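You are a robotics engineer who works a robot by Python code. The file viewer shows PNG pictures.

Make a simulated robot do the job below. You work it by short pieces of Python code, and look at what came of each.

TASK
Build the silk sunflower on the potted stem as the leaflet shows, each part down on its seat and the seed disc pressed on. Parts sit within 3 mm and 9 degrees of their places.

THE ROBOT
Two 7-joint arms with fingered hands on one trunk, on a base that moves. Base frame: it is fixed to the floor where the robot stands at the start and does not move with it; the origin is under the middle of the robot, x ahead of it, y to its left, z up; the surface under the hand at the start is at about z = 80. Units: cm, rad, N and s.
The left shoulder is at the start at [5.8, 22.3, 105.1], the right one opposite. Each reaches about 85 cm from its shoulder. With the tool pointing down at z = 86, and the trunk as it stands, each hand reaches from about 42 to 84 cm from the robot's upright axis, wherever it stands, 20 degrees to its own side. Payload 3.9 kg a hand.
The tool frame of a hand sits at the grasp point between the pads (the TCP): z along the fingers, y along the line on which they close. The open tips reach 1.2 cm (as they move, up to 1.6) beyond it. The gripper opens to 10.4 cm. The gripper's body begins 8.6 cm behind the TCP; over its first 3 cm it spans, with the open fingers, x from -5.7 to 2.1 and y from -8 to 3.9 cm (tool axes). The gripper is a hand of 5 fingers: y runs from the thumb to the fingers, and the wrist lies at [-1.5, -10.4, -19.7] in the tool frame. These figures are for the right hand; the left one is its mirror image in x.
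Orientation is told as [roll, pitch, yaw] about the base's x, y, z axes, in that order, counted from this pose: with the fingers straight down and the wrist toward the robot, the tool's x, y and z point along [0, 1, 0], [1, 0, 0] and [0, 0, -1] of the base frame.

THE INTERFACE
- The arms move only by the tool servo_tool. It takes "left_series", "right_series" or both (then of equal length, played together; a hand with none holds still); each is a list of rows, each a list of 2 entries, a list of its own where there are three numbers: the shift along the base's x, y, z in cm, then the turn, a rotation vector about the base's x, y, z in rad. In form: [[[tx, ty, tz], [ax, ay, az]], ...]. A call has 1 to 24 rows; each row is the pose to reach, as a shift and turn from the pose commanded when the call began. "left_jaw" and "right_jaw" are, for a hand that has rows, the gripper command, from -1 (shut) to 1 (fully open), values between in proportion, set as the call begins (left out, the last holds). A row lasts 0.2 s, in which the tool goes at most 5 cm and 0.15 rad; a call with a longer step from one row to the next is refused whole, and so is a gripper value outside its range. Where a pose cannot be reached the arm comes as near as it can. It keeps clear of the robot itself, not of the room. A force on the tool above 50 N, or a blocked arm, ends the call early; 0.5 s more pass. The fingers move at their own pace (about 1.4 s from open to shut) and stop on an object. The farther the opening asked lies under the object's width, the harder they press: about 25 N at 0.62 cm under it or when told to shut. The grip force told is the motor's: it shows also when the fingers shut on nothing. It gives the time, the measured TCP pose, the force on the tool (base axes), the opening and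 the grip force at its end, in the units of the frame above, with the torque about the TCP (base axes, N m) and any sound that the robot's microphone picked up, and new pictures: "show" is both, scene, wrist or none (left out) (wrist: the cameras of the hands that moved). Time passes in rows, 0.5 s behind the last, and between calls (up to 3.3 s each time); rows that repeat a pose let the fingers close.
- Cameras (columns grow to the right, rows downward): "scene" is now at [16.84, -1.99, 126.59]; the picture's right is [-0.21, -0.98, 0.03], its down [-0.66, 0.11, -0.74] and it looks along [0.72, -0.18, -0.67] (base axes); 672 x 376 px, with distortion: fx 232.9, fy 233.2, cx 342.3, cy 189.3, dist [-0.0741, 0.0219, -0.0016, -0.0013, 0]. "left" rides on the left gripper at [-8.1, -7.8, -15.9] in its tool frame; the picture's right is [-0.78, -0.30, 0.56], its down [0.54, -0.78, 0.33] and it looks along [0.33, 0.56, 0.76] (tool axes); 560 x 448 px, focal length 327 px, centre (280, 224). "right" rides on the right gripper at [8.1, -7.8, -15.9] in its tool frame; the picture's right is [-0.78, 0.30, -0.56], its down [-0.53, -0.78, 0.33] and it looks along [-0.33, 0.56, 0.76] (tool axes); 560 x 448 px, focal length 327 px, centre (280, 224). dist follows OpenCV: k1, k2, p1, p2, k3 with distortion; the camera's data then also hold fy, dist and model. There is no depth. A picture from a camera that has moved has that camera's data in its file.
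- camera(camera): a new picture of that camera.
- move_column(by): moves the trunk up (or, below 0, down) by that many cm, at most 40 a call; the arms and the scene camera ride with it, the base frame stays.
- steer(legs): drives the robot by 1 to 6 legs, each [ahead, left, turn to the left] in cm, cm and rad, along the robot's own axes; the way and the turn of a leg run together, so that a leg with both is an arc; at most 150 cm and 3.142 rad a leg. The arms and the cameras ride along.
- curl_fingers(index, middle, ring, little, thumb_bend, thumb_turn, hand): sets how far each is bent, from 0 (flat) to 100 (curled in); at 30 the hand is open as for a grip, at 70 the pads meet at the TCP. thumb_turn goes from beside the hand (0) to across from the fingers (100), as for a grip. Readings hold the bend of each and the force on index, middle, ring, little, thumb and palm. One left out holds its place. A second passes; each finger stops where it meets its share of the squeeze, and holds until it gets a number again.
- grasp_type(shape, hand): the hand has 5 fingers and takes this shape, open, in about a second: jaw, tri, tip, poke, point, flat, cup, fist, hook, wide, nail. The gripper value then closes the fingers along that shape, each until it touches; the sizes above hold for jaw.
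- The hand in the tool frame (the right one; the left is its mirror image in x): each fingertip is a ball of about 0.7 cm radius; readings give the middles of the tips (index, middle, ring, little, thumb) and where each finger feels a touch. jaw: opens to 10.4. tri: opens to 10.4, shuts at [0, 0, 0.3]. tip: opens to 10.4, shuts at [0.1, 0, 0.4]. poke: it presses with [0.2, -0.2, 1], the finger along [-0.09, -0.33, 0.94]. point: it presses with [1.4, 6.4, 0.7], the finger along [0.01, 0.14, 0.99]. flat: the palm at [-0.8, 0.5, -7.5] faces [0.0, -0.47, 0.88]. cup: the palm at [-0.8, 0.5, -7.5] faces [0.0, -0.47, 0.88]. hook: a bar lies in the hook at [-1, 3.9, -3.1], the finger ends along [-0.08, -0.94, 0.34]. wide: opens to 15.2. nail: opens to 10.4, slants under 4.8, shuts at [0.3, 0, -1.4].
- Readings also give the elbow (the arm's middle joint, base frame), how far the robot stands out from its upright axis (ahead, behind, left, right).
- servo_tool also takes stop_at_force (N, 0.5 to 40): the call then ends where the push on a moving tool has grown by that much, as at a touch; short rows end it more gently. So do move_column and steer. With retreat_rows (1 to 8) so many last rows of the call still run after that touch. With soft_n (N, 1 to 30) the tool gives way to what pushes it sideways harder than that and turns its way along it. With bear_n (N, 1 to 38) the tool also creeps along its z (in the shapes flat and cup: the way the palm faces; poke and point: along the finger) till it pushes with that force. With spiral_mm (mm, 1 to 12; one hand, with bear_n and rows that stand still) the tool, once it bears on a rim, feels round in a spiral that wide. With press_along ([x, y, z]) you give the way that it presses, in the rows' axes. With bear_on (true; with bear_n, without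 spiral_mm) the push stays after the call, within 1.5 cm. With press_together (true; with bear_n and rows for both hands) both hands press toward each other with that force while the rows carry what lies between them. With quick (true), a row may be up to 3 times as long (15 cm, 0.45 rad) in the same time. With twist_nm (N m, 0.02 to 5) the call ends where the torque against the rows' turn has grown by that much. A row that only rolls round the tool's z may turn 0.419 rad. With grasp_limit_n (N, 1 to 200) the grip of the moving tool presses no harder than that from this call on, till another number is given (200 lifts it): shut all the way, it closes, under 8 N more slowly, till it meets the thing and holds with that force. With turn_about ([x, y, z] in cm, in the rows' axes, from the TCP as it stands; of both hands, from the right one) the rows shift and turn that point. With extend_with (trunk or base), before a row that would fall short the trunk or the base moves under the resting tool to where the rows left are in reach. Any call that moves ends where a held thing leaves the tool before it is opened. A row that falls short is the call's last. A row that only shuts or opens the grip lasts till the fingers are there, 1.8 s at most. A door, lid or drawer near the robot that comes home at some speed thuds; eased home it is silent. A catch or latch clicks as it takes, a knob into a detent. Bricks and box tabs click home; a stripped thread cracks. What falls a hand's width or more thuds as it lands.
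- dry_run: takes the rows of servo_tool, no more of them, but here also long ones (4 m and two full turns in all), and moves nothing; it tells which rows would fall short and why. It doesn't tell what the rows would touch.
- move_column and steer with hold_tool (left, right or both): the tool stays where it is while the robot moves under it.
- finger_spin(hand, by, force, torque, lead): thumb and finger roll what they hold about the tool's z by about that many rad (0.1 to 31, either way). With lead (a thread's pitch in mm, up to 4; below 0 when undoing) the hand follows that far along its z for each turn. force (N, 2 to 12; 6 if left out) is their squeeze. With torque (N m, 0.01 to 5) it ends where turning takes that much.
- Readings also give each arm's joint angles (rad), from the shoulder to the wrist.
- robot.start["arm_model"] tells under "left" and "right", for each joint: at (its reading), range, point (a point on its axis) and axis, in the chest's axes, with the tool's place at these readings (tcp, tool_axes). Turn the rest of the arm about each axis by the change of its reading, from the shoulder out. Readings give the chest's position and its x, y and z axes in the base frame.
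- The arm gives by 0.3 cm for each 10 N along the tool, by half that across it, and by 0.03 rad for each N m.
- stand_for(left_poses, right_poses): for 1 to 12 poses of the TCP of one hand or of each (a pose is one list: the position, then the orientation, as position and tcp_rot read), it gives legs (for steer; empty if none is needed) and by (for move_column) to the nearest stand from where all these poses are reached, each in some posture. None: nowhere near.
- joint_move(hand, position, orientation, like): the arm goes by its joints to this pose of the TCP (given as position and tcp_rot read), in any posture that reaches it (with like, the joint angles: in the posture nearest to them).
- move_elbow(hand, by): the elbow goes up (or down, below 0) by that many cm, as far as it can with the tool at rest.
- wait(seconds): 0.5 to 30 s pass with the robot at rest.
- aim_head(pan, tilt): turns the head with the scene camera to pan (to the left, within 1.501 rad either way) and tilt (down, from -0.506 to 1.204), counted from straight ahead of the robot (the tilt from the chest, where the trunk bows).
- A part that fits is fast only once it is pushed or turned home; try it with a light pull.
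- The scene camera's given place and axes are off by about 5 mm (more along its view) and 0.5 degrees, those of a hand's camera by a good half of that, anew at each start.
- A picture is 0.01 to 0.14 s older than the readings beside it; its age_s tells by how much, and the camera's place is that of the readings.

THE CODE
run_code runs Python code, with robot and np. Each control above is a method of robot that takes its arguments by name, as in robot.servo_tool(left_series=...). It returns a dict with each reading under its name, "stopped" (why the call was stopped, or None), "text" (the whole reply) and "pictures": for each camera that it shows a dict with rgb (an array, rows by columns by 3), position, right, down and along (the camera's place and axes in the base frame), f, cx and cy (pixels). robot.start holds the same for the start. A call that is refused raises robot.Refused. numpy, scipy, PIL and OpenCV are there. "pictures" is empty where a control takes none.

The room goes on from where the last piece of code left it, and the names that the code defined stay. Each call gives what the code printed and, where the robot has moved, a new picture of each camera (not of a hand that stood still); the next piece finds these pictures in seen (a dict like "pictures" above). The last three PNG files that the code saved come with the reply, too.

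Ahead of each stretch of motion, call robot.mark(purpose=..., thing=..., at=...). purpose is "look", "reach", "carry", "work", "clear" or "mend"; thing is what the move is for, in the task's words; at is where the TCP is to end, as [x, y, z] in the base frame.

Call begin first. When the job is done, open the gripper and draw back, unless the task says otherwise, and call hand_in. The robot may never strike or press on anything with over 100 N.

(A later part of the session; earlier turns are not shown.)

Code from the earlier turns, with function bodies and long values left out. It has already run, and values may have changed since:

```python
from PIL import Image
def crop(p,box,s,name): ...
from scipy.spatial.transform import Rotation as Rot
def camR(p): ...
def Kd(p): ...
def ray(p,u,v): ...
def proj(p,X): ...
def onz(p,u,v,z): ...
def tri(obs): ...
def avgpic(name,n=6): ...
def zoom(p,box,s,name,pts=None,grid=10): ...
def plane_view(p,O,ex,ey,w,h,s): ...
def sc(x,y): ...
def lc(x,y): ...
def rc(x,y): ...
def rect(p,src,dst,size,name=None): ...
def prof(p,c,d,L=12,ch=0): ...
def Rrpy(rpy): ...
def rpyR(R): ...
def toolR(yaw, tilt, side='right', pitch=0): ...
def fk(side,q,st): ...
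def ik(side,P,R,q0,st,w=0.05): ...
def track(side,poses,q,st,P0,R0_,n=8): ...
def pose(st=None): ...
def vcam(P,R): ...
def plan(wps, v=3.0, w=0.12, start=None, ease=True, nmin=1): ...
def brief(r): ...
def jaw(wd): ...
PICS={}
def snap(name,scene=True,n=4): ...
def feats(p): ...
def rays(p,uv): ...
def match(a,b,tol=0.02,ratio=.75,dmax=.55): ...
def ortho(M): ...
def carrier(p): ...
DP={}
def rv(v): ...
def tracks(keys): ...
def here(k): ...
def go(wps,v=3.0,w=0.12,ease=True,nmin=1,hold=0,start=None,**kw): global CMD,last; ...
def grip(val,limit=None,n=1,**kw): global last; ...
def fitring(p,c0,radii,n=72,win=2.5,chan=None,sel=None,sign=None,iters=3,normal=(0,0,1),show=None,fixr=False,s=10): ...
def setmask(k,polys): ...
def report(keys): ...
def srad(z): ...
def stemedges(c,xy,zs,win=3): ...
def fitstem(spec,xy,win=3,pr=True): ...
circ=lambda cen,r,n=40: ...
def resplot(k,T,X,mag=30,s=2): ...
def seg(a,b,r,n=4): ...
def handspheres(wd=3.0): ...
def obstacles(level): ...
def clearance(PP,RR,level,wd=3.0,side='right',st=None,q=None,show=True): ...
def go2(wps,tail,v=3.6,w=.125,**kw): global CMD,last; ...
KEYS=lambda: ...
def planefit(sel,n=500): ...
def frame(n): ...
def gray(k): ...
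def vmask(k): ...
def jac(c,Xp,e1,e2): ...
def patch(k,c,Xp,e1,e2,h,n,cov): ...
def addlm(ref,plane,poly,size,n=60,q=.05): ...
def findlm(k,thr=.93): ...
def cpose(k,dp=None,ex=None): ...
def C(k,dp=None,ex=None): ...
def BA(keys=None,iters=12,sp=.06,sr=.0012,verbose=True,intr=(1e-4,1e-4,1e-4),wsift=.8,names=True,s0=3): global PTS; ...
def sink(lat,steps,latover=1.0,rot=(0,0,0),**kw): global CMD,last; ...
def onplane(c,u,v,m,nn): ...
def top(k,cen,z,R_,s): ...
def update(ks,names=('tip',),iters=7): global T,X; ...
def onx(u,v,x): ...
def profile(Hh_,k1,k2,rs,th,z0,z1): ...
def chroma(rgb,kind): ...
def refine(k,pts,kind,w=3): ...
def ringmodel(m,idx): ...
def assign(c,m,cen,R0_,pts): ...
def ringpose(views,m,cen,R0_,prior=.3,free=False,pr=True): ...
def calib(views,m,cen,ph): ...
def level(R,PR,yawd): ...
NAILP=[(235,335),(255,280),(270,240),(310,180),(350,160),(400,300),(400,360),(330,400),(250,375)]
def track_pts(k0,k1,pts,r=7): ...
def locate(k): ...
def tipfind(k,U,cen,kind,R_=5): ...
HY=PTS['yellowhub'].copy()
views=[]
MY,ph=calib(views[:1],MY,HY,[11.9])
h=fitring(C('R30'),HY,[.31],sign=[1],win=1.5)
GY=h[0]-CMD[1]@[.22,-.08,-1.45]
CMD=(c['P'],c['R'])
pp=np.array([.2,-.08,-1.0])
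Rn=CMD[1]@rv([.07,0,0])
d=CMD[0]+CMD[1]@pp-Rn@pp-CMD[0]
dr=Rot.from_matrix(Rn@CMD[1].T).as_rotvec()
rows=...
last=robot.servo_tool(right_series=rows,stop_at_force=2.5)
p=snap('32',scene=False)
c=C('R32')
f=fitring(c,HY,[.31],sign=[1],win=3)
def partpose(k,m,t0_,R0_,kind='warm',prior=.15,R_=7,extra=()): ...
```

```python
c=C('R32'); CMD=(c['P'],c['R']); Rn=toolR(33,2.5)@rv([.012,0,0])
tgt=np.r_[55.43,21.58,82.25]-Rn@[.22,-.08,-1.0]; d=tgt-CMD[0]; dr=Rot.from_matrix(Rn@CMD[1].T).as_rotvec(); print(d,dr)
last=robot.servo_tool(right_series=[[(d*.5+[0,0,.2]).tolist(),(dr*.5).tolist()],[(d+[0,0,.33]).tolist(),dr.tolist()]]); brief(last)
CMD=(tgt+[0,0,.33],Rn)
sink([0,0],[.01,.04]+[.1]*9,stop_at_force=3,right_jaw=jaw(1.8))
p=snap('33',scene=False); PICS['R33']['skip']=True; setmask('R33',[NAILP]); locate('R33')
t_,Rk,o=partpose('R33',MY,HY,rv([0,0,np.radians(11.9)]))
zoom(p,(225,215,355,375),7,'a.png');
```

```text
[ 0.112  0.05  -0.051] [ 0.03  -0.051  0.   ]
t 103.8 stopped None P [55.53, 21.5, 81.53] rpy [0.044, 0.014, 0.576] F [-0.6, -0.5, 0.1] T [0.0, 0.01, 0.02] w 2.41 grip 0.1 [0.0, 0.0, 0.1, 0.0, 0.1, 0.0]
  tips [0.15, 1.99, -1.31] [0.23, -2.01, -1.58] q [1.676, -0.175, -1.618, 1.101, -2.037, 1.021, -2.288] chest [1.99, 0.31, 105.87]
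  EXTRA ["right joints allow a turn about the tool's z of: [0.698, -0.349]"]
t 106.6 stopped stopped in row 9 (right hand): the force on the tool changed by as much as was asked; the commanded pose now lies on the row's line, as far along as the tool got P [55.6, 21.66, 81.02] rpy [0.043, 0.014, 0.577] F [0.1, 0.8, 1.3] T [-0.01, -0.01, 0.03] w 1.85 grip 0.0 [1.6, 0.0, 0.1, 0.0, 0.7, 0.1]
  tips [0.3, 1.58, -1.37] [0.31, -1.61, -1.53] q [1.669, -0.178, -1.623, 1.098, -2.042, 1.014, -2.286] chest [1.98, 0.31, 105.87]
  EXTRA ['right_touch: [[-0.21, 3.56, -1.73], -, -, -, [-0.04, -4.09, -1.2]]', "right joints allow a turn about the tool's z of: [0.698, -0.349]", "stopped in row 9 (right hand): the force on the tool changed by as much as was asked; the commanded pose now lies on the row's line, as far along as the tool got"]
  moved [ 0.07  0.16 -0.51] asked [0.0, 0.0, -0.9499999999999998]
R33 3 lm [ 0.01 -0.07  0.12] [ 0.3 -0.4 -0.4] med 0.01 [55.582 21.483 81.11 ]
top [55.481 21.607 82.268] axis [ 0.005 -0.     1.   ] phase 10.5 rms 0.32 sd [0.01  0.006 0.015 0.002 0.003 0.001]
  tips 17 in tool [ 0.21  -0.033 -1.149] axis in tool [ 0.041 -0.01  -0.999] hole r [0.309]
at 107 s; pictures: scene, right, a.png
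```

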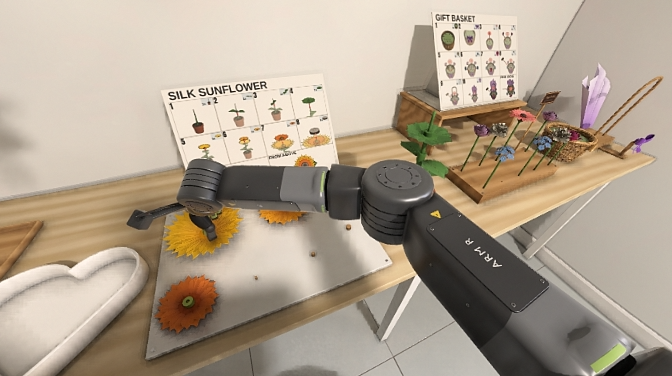

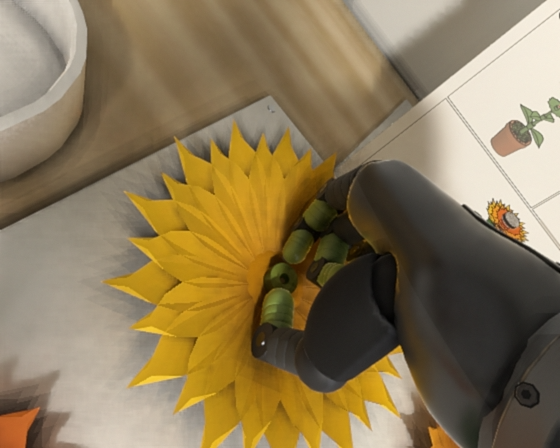

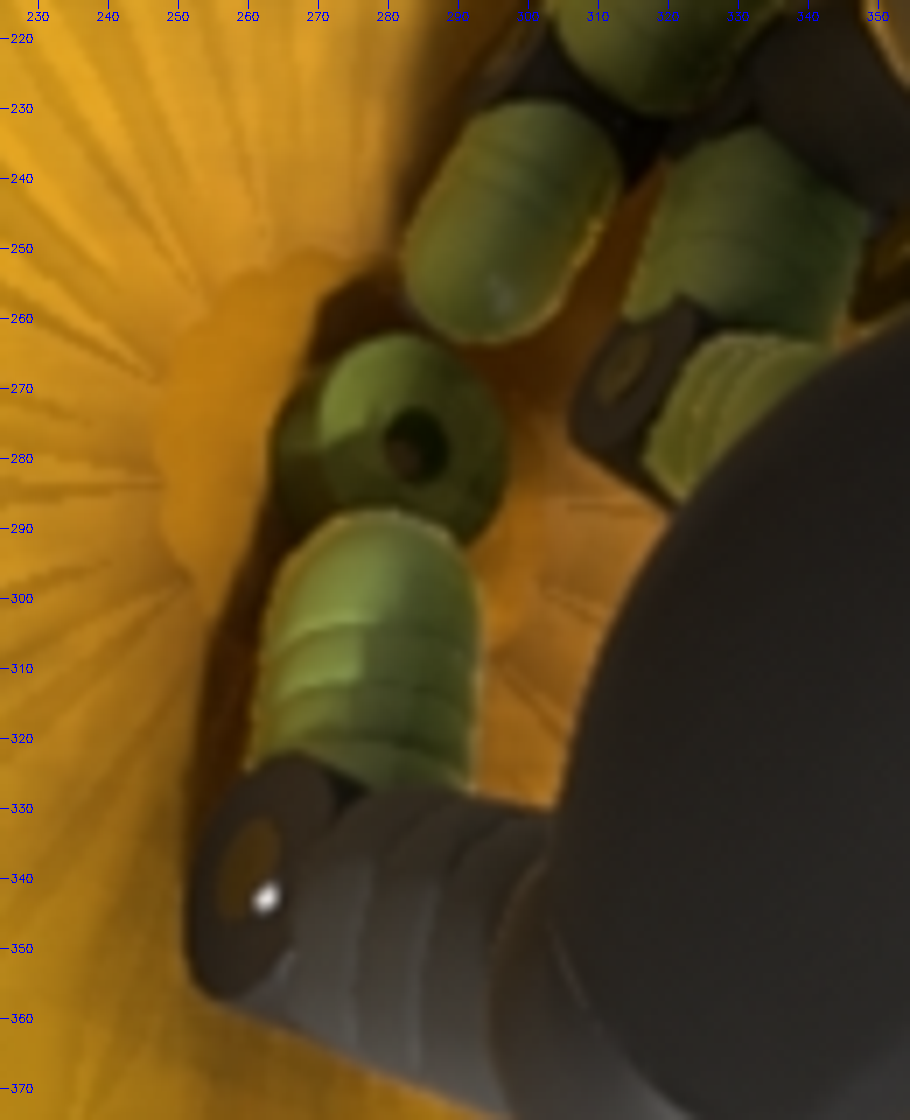

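```python
last=robot.servo_tool(right_series=[[[0,0,0],[0,0,0]]]*3,right_jaw=-1,grasp_limit_n=6,bear_n=5); brief(last)
p=snap('34',scene=False); PICS['R34']['skip']=True; setmask('R34',[NAILP]); locate('R34')
t_,Rk,o=partpose('R34',MY,t_,Rk)
zoom(p,(225,215,355,375),7,'a.png');
```

```text
t 108.0 stopped None P [55.6, 21.55, 80.95] rpy [0.046, 0.01, 0.574] F [1.1, 0.2, 5.9] T [0.03, -0.01, -0.03] w 1.26 grip 5.9 [7.5, 0.0, 0.1, 0.1, 5.8, 0.0]
  tips [0.33, 1.32, -1.39] [0.27, -1.4, -1.61] q [1.667, -0.176, -1.625, 1.1, -2.046, 1.009, -2.283] chest [1.94, 0.31, 105.87]
  EXTRA ['left_mean force: [-0.12, -0.19, -0.02]', 'right_mean force: [0.09, 0.49, 4.03]', 'right_touch: [[0.07, 0.76, -0.9], -, -, -, [0.02, -0.89, -1.01]]', "right joints allow a turn about the tool's z of: [0.698, -0.349]"]
R34 3 lm [0.01 0.   0.08] [ 0.  -0.4  0. ] med 0.0 [55.611 21.512 81.023]
top [55.498 21.642 82.267] axis [ 0.005 -0.002  1.   ] phase 10.0 rms 0.27 sd [0.01  0.006 0.014 0.002 0.003 0.001]
  tips 17 in tool [ 0.228 -0.037 -1.235] axis in tool [ 0.041 -0.007 -0.999] hole r [0.316]
at 108 s; pictures: scene, right, a.png
```

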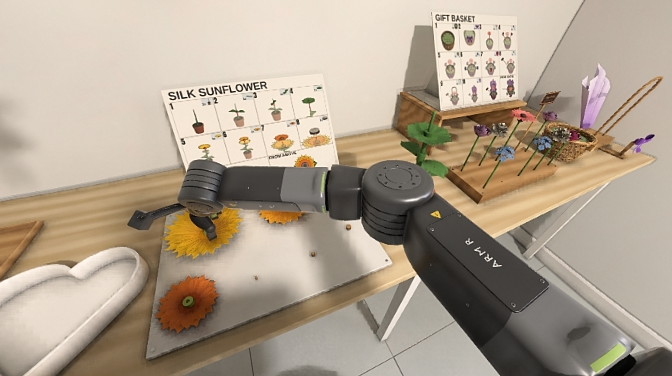

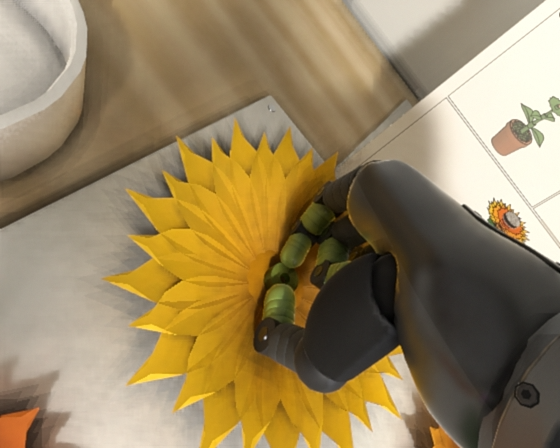

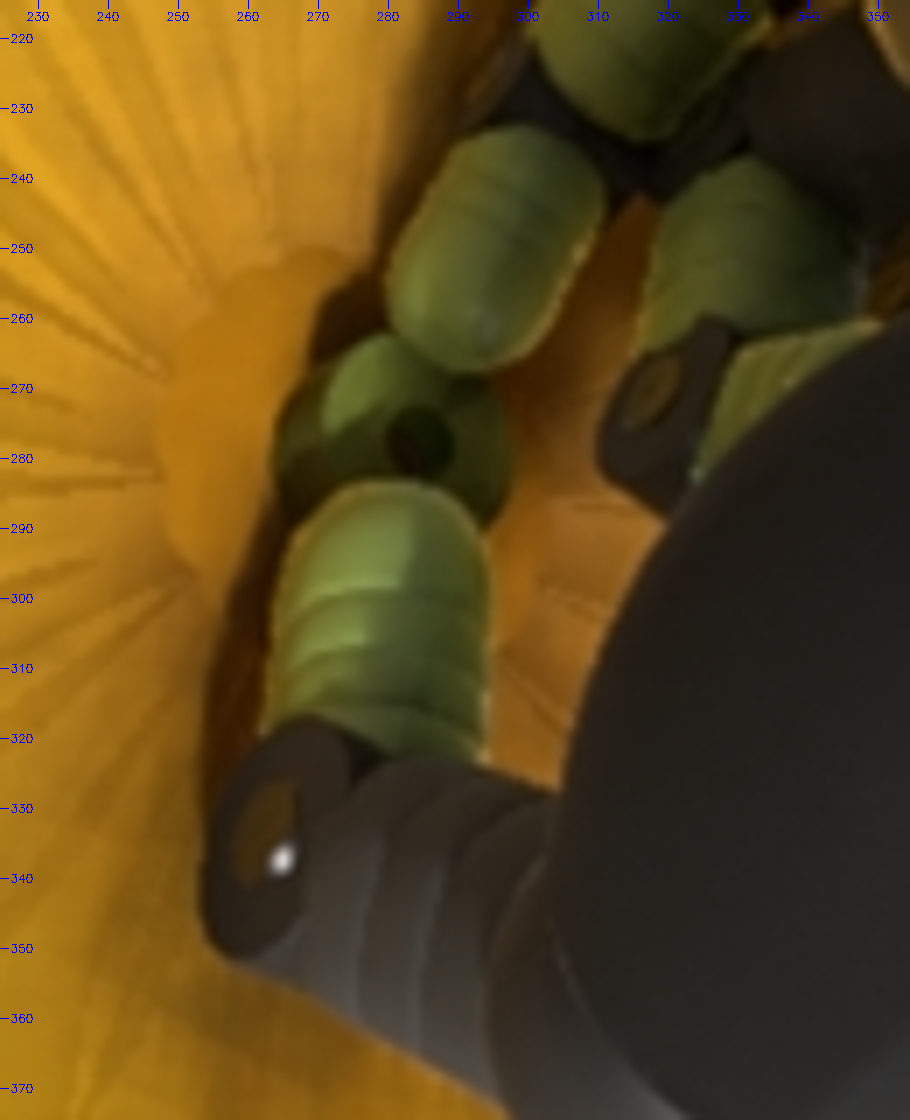

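```python
robot.mark(purpose='carry',thing='yellow petal ring',at=[53.7,-27.9,104.8])
last=robot.servo_tool(right_series=[[[0,0,z],[0,0,0]] for z in (.4,1.0,1.8,2.6,3.4)]); brief(last)
p=snap('35',scene=False); PICS['R35']['skip']=True; setmask('R35',[NAILP]); locate('R35')
c0=C('R34'); c=C('R35')
t_,Rk,o=partpose('R35',MY,c['P']+c['R']@c0['R'].T@(t_-c0['P']),Rk)
```

```text
t 109.4 stopped None P [55.63, 21.54, 84.08] rpy [0.047, 0.015, 0.576] F [-0.2, -0.2, -0.6] T [-0.02, -0.02, -0.05] w 1.14 grip 6.0 [4.4, 0.1, 0.1, 0.0, 4.5, 0.0]
  tips [0.36, 1.2, -1.35] [0.16, -1.47, -1.54] q [1.717, -0.171, -1.592, 1.114, -2.0, 1.056, -2.3] chest [1.99, 0.32, 105.87]
  EXTRA ['right_touch: [[-0.06, 0.6, -0.83], -, -, -, [-0.09, -0.84, -0.78]]', "right joints allow a turn about the tool's z of: [0.698, -0.349]"]
R35 6 lm [-0.01 -0.04  0.14] [ 0.1 -0.7 -0.3] med 0.06 [55.612 21.403 84.093]
top [55.404 21.52  85.261] axis [-0.135  0.172  0.976] phase 11.4 rms 0.26 sd [0.009 0.007 0.019 0.003 0.004 0.001]
  tips 15 in tool [ 0.266 -0.127 -1.155] axis in tool [ 0.263 -0.033 -0.964] hole r [0.272]
at 109 s; pictures: scene, right
```

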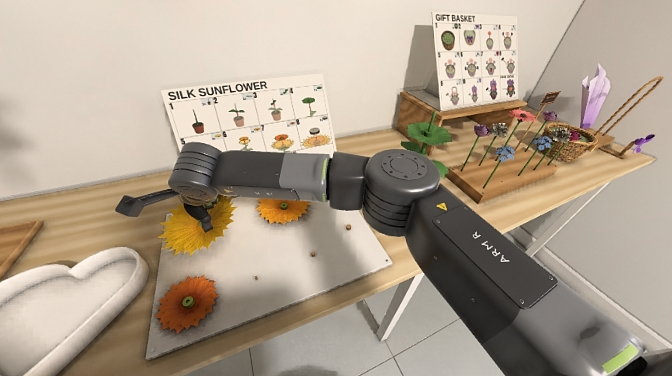

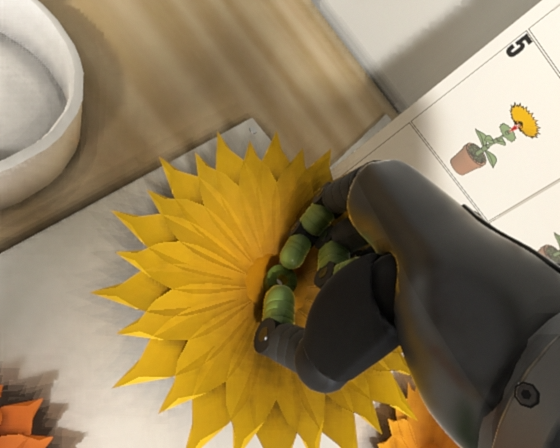

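```python
last=robot.wait(seconds=1.0); brief(last)
p=snap('36',scene=False); PICS['R36']['skip']=True; setmask('R36',[NAILP]); locate('R36')
t_,Rk,o=partpose('R36',MY,t_,Rk)
zoom(p,(225,215,355,375),7,'a.png');
```

```text
t 110.4 stopped None P [55.66, 21.52, 84.07] rpy [0.047, 0.015, 0.576] F [-0.6, 0.6, 0.5] T [0.02, 0.0, 0.01] w 1.14 grip 6.5 [4.5, 0.0, 0.0, 0.0, 4.3, 0.0]
  tips [0.36, 1.2, -1.35] [0.16, -1.47, -1.54] q [1.717, -0.169, -1.592, 1.114, -2.002, 1.056, -2.3] chest [2.0, 0.32, 105.87]
  EXTRA ['left_mean force: [0.1, -0.09, -0.12]', 'right_mean force: [0.07, -0.08, -0.01]', 'right_touch: [[-0.1, 0.68, -0.8], -, -, -, [-0.14, -0.94, -0.74]]']
R36 6 lm [-0.01 -0.04  0.14] [ 0.1 -0.7 -0.3] med 0.06 [55.641 21.385 84.085]
top [55.445 21.508 85.22 ] axis [-0.136  0.167  0.976] phase 11.4 rms 0.2 sd [0.01  0.007 0.021 0.003 0.004 0.001]
  tips 14 in tool [ 0.263 -0.113 -1.122] axis in tool [ 0.26  -0.037 -0.965] hole r [0.27]
at 110 s; pictures: scene, a.png
```

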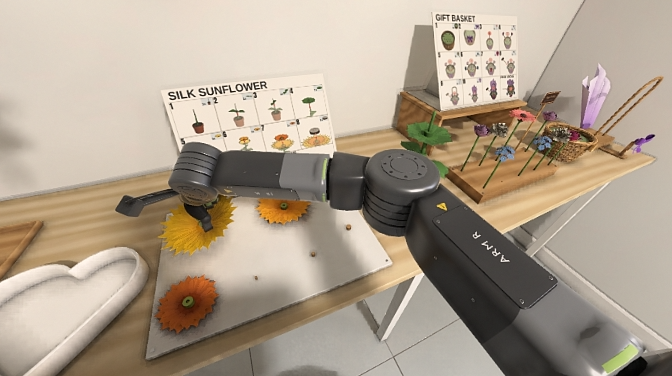

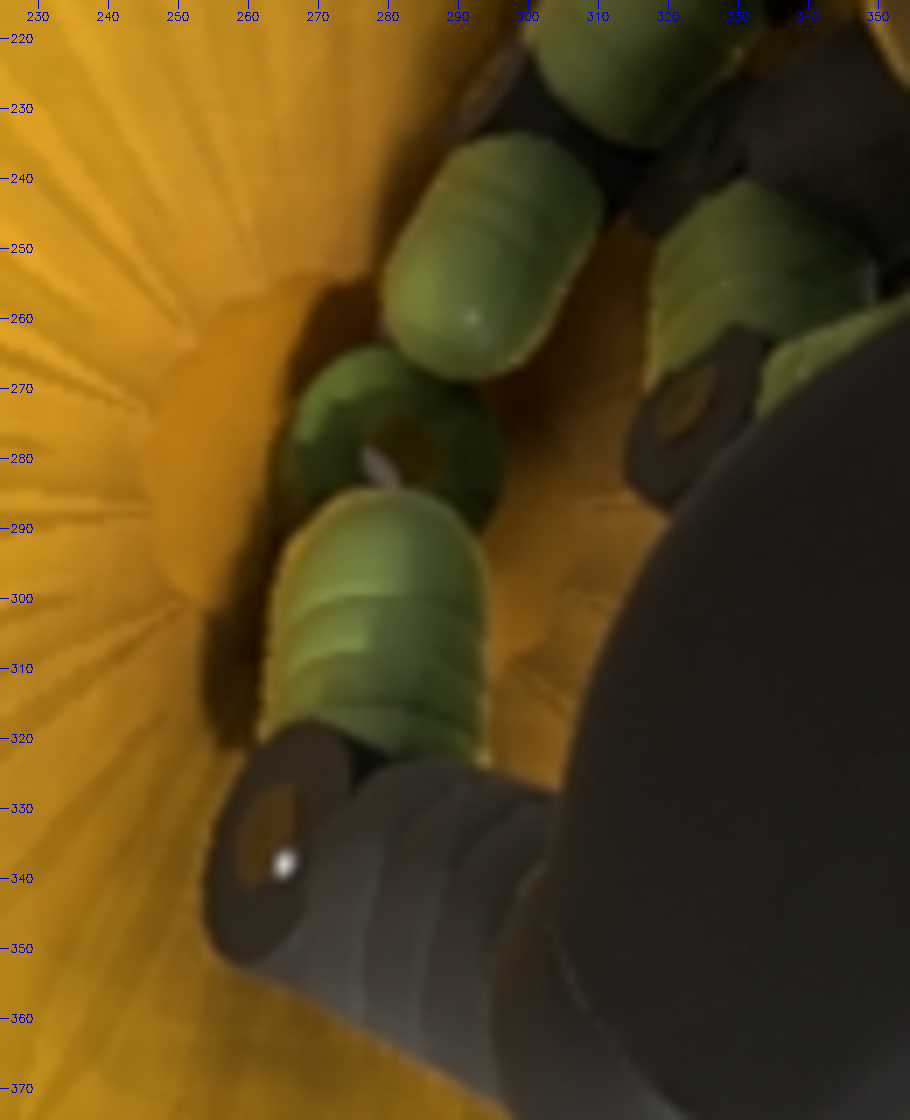

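```python
import inspect
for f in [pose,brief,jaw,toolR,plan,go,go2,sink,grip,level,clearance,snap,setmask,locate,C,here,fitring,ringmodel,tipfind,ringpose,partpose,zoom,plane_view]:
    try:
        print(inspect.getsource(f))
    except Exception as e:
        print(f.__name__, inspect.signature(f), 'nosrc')
```

```text
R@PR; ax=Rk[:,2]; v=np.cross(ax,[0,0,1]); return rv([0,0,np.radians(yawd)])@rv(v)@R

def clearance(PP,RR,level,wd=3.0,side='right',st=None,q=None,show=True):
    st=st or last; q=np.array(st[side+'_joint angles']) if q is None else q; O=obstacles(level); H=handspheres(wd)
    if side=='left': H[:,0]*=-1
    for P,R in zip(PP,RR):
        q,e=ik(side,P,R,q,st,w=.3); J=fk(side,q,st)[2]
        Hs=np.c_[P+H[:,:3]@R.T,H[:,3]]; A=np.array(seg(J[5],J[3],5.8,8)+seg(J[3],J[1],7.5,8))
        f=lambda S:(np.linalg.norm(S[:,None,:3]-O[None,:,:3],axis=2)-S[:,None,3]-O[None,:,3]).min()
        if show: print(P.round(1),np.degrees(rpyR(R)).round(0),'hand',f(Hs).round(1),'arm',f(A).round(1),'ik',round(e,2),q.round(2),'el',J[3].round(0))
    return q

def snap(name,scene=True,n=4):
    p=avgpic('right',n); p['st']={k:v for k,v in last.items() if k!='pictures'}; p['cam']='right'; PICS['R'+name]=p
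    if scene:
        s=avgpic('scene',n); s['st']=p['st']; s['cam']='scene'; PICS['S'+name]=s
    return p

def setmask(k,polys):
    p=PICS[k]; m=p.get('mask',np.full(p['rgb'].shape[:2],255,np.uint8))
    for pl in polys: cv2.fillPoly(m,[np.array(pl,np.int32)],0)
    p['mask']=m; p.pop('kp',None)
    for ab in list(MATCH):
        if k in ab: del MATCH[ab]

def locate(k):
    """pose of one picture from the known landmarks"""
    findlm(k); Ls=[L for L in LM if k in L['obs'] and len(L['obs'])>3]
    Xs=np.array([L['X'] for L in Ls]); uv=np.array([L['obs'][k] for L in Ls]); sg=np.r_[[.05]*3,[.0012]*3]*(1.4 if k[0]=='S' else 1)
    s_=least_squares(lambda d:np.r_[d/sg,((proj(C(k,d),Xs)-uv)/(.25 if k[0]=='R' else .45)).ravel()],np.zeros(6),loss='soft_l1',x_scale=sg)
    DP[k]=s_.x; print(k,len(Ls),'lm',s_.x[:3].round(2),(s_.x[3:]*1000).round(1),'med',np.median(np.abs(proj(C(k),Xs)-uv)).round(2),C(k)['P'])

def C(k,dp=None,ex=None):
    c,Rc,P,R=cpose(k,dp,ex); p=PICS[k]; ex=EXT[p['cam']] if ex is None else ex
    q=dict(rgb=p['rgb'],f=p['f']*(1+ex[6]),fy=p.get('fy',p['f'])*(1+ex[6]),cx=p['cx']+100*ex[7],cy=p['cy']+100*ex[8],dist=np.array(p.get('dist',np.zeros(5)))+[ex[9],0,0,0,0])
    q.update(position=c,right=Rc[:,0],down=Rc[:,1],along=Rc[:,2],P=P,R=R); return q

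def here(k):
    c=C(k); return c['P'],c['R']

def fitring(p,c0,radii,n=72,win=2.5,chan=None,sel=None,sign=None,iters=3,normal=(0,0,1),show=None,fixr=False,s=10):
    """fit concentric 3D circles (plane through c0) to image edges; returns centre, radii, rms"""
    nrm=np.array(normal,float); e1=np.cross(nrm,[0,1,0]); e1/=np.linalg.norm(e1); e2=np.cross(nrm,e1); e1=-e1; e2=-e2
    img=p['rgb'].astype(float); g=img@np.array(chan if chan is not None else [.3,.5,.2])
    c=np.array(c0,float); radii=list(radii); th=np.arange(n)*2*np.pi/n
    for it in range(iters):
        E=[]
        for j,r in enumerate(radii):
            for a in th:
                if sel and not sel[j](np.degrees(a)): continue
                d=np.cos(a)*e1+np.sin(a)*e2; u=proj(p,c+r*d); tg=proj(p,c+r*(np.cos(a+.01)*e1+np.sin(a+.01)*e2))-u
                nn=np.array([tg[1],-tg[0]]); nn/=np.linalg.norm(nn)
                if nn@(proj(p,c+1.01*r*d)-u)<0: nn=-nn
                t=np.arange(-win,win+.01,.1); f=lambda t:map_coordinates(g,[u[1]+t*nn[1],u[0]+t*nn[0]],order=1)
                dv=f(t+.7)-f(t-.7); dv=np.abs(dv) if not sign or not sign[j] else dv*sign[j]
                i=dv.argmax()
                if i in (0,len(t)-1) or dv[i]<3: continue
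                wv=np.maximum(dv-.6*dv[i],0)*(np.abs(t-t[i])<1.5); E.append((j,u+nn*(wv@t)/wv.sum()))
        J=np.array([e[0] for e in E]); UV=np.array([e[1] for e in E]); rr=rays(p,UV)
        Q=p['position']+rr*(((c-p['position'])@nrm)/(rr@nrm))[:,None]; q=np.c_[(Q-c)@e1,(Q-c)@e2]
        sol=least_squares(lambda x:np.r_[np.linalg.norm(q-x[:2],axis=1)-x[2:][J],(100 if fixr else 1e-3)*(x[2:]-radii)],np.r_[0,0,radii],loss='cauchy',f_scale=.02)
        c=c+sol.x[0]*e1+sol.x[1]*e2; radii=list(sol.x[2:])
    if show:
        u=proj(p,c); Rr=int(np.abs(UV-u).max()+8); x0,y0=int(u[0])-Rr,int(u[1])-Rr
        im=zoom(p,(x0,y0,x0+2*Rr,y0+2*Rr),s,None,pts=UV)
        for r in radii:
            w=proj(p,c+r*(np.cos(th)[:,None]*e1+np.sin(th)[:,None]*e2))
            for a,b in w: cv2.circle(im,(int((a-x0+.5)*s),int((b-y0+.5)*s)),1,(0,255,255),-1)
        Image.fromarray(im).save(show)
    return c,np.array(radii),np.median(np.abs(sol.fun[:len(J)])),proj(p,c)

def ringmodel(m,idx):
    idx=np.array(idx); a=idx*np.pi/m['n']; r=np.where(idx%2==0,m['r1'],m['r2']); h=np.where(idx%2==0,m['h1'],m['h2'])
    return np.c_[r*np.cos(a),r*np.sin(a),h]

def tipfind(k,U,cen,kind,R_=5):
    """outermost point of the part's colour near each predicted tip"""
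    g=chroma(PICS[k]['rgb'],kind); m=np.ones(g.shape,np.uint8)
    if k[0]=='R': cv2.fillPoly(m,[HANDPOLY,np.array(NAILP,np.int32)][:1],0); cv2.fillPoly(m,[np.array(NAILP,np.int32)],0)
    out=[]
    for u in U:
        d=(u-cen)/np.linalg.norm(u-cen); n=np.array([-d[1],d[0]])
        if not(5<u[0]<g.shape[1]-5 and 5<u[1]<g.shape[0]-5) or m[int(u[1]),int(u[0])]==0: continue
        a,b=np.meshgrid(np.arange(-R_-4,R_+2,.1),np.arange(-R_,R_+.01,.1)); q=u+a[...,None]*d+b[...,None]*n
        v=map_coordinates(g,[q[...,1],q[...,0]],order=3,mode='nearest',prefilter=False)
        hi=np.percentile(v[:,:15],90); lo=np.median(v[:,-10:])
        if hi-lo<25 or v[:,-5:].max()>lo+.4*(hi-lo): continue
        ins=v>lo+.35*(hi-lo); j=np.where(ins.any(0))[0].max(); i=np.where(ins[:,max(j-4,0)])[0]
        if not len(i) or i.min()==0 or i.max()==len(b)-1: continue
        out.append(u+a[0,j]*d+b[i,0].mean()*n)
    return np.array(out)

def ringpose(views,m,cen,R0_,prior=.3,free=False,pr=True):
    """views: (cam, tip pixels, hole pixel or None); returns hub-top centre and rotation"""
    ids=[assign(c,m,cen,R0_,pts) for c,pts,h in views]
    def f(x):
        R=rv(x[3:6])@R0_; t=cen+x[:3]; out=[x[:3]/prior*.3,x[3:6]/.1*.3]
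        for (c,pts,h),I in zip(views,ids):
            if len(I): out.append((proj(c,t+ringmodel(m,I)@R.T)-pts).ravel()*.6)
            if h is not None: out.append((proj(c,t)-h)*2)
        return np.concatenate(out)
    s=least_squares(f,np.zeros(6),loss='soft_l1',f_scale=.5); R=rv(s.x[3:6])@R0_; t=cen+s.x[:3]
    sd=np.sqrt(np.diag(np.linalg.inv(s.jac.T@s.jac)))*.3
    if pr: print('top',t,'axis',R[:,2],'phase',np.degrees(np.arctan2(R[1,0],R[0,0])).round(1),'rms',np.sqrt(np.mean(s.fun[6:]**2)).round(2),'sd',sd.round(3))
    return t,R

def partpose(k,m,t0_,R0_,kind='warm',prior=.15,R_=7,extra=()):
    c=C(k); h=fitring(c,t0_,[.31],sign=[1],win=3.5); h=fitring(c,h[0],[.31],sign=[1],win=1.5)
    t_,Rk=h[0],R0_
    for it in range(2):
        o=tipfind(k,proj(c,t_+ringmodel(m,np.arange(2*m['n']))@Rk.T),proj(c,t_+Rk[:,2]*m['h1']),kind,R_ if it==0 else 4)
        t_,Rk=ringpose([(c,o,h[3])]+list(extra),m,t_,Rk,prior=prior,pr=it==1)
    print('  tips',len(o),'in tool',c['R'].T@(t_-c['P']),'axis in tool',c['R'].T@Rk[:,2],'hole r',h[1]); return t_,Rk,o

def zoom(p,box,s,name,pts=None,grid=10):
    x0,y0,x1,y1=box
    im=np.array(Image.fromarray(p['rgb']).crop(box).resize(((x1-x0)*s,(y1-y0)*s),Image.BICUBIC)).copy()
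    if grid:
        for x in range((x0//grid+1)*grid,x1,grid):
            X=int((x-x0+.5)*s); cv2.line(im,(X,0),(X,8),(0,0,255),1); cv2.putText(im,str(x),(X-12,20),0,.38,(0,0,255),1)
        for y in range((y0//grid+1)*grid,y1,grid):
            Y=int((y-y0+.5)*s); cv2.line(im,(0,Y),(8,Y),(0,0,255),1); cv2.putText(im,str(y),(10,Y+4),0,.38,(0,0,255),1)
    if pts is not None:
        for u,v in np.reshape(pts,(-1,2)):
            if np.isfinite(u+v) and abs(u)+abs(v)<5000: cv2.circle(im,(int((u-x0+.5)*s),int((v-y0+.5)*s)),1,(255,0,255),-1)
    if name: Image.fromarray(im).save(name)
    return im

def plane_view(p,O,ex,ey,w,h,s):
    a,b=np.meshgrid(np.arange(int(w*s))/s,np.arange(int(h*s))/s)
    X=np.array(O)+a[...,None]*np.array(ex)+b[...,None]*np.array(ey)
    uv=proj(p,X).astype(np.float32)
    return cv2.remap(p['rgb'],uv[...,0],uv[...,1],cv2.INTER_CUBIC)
at 110 s; pictures: none, as the robot has not moved
```

```python
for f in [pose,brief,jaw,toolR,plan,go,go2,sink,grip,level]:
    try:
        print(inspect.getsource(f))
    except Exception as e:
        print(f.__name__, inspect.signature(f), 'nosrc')
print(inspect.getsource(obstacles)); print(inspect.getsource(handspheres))
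Image.fromarray(PICS['R36']['rgb'].astype(np.uint8)).resize((1120,896),Image.BICUBIC).save('a.png')
Image.fromarray(PICS['S36']['rgb'].astype(np.uint8)).resize((1344,752),Image.BICUBIC).save('b.png')
```

```text
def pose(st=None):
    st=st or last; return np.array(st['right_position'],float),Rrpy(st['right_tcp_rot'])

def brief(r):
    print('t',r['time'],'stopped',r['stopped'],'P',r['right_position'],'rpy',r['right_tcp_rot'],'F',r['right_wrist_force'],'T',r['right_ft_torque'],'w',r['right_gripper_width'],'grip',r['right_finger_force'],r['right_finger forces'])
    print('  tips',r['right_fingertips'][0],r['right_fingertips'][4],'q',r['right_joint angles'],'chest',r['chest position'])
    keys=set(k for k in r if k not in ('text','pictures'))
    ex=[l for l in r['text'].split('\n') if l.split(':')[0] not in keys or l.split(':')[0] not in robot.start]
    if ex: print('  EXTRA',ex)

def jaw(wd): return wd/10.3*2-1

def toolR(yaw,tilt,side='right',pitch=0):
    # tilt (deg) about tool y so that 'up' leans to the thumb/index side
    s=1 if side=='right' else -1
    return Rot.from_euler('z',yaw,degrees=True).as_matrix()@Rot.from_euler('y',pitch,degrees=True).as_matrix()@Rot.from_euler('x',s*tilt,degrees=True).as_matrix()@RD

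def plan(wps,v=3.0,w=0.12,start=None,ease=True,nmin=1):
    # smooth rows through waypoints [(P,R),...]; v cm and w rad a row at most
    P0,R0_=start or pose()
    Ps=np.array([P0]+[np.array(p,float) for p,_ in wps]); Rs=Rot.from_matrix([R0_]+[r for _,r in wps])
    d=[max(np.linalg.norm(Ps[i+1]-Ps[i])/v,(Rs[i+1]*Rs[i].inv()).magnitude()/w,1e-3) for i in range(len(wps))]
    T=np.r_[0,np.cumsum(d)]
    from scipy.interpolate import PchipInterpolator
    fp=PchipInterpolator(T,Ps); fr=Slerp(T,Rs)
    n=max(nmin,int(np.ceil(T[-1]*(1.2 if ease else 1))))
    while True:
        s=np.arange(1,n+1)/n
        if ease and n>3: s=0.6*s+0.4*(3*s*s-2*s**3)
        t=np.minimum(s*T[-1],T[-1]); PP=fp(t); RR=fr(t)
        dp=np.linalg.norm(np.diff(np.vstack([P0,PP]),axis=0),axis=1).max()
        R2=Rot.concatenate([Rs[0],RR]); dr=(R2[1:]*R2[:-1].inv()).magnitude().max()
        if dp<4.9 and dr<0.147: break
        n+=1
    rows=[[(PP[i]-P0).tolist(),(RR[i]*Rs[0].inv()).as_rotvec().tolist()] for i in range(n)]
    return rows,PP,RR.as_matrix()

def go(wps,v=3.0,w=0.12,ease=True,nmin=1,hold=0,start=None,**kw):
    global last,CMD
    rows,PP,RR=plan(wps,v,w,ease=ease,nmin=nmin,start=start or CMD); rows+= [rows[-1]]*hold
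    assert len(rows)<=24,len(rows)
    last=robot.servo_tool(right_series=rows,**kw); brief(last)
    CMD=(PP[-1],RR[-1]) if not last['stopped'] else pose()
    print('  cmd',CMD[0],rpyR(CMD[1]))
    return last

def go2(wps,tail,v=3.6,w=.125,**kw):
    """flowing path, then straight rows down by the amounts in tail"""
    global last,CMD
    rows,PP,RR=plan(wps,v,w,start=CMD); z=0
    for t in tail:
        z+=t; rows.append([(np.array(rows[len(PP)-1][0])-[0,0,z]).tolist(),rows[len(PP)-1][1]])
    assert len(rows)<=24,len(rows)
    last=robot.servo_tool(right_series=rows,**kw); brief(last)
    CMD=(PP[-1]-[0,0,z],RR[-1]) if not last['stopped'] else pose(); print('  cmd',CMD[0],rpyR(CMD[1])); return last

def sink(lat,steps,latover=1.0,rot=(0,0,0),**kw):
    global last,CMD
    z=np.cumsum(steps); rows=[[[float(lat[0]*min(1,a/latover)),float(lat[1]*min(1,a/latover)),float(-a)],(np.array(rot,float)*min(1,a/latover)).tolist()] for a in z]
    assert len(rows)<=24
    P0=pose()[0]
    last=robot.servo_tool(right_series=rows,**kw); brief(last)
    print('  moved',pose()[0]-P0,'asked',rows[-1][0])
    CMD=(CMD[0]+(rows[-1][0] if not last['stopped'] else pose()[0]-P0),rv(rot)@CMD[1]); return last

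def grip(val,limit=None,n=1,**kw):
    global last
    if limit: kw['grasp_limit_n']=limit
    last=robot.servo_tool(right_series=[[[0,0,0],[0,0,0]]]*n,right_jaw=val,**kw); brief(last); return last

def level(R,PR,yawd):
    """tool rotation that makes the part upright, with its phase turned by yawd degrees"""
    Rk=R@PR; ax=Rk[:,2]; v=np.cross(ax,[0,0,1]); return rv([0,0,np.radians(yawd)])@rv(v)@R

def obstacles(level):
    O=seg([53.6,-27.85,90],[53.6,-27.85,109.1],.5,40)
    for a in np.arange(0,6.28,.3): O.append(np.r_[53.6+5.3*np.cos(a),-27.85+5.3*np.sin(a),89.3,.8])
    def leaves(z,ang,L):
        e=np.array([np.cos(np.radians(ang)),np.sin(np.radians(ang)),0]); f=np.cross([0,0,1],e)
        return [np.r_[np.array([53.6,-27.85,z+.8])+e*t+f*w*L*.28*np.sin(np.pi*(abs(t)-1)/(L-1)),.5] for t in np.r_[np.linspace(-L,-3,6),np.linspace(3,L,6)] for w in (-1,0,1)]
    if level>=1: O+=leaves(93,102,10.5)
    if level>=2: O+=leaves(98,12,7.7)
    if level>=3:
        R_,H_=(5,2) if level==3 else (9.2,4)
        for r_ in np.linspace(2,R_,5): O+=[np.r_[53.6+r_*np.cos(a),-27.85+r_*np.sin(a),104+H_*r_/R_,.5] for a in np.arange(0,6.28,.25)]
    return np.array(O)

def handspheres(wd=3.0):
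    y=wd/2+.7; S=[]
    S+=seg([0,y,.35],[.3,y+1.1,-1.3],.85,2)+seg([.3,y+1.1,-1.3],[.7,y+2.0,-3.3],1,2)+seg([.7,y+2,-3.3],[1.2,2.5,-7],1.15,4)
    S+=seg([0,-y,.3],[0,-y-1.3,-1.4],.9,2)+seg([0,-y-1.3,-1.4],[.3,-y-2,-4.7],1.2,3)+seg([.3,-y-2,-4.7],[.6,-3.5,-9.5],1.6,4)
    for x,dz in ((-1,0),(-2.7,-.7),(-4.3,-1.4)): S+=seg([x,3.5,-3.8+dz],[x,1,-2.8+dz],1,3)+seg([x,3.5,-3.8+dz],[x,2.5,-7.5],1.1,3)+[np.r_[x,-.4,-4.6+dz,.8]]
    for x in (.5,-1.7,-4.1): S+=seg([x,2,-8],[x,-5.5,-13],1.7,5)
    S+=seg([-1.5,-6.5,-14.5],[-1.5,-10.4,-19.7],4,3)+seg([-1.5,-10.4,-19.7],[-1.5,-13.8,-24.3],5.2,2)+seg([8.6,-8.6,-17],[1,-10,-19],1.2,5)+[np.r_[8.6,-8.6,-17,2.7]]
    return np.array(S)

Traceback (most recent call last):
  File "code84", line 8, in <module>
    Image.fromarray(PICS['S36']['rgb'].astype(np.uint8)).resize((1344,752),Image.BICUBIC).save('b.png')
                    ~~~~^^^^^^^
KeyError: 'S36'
at 110 s; pictures: a.png
```

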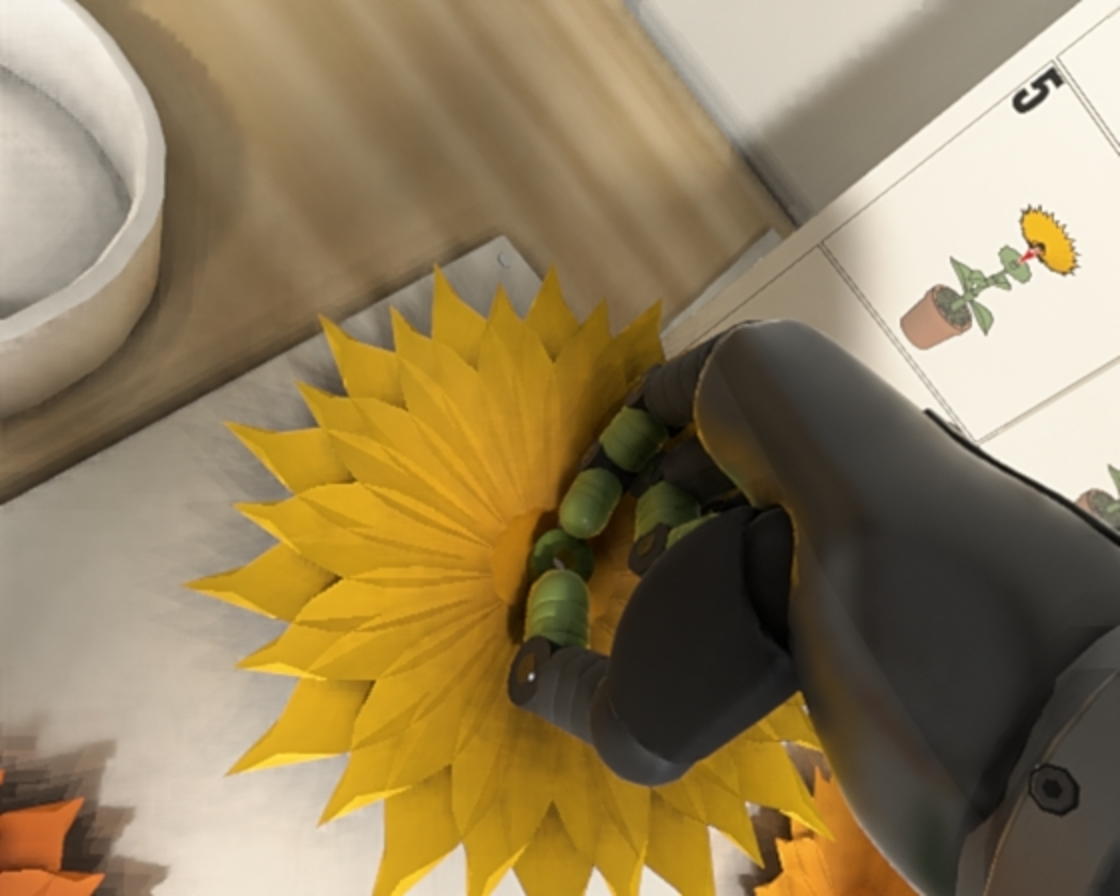

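```python
snap('37')
print(last['time'],pose())
Image.fromarray(PICS['S37']['rgb'].astype(np.uint8)).resize((1344,752),Image.BICUBIC).save('b.png')
c=C('R36'); 
zoom(PICS['R37'],(250,245,315,310),14,'a.png',pts=proj(c,t_))
print(proj(C('S37'),PTS['tip']))
zoom(PICS['S37'],(390,85,480,165),10,'c.png',pts=proj(C('S37'),PTS['tip']))
```

```text
110.4 (array([55.66, 21.52, 84.07]), array([[-0.543,  0.839, -0.038],
       [ 0.838,  0.545,  0.031],
       [ 0.047, -0.015, -0.999]]))
[434.224 111.946]
at 110 s; pictures: b.png, a.png, c.png
```

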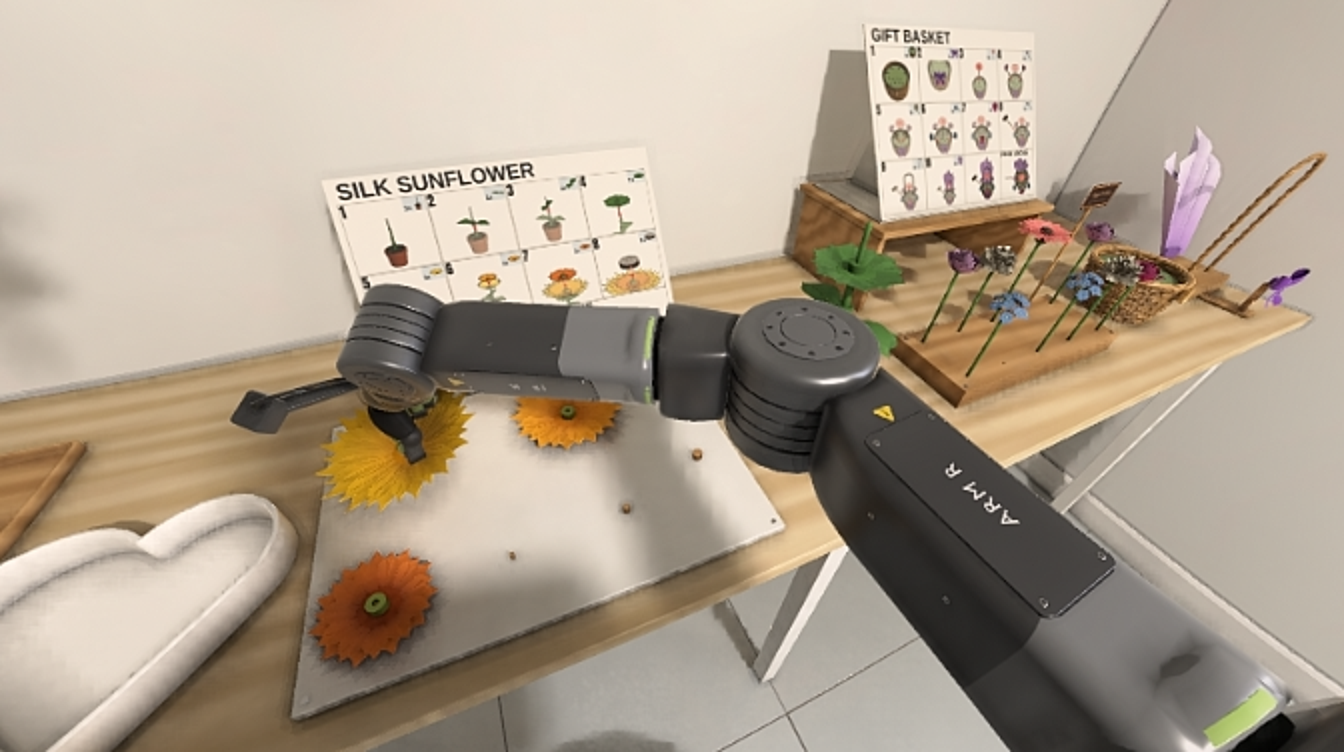

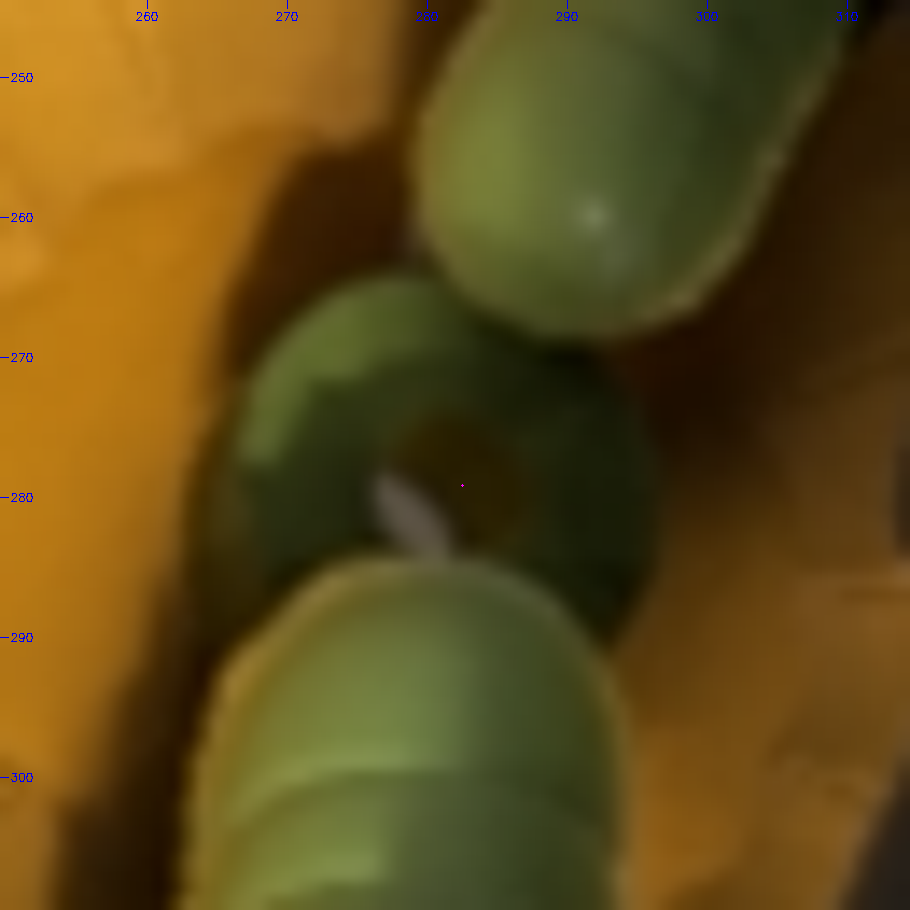

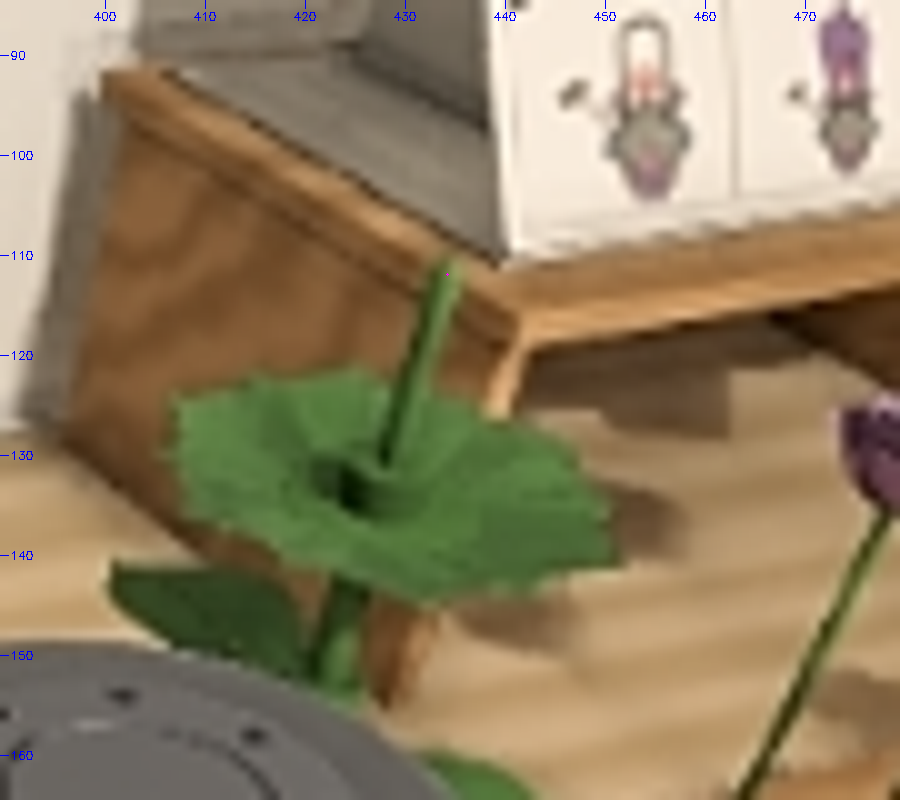

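```python
PICS['R37']['skip']=True; PICS['S37']['skip']=True
DP['R37']=DP['R36'].copy()
c=C('R37')
h=fitring(c,t_,[.32],sign=[-1],win=2.5,chan=[3,-3,0],normal=Rk[:,2],sel=[lambda a:True],show='a.png',s=24); print(h)
def partpose2(k,m,t0_,R0_,kind='warm',prior=.15,R_=7,extra=(),hp=None,chan=(3,-3,0),sg=-1):
    c=C(k)
    if hp is None:
        h=fitring(c,t0_,[.32],sign=[sg],win=3,chan=chan,normal=R0_[:,2],fixr=True); h=fitring(c,h[0],[.32],sign=[sg],win=1.5,chan=chan,normal=R0_[:,2],fixr=True); hp=h[3]; t_=h[0]
    else: t_=t0_; hp=np.array(hp,float)
    Rk=R0_
    for it in range(2):
        o=tipfind(k,proj(c,t_+ringmodel(m,np.arange(2*m['n']))@Rk.T),proj(c,t_+Rk[:,2]*m['h1']),kind,R_ if it==0 else 4)
        t_,Rk=ringpose([(c,o,hp)]+list(extra),m,t_,Rk,prior=prior,pr=it==1)
    print('  tips',len(o),'hole px',hp,'in tool',c['R'].T@(t_-c['P']),'axis in tool',c['R'].T@Rk[:,2]); return t_,Rk,o
t_,Rk,o=partpose2('R37',MY,t_,Rk)
th=np.arange(0,6.28,.15); cir=np.c_[np.cos(th),np.sin(th),0*th]
pts=np.vstack([proj(c,t_+(cir*.32)@Rk.T),proj(c,t_+(cir*.32-[0,0,1.0])@Rk.T),proj(c,t_+(cir*.92)@Rk.T)])
zoom(PICS['R37'],(255,255,305,305),18,'b.png',pts=pts)
print(last['right_finger forces'],last['right_wrist_force'])
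```

```text
(array([55.41 , 21.505, 85.216]), array([0.317]), np.float64(0.013655586289422761), array([282.071, 279.563]))
top [55.428 21.495 85.224] axis [-0.133  0.168  0.977] phase 11.3 rms 0.29 sd [0.01  0.006 0.029 0.004 0.004 0.001]
  tips 15 hole px [282.088 279.55 ] in tool [ 0.262 -0.135 -1.125] axis in tool [ 0.259 -0.034 -0.965]
[4.5, 0.0, 0.0, 0.0, 4.3, 0.0] [-0.6, 0.6, 0.5]
at 110 s; pictures: a.png, b.png
```

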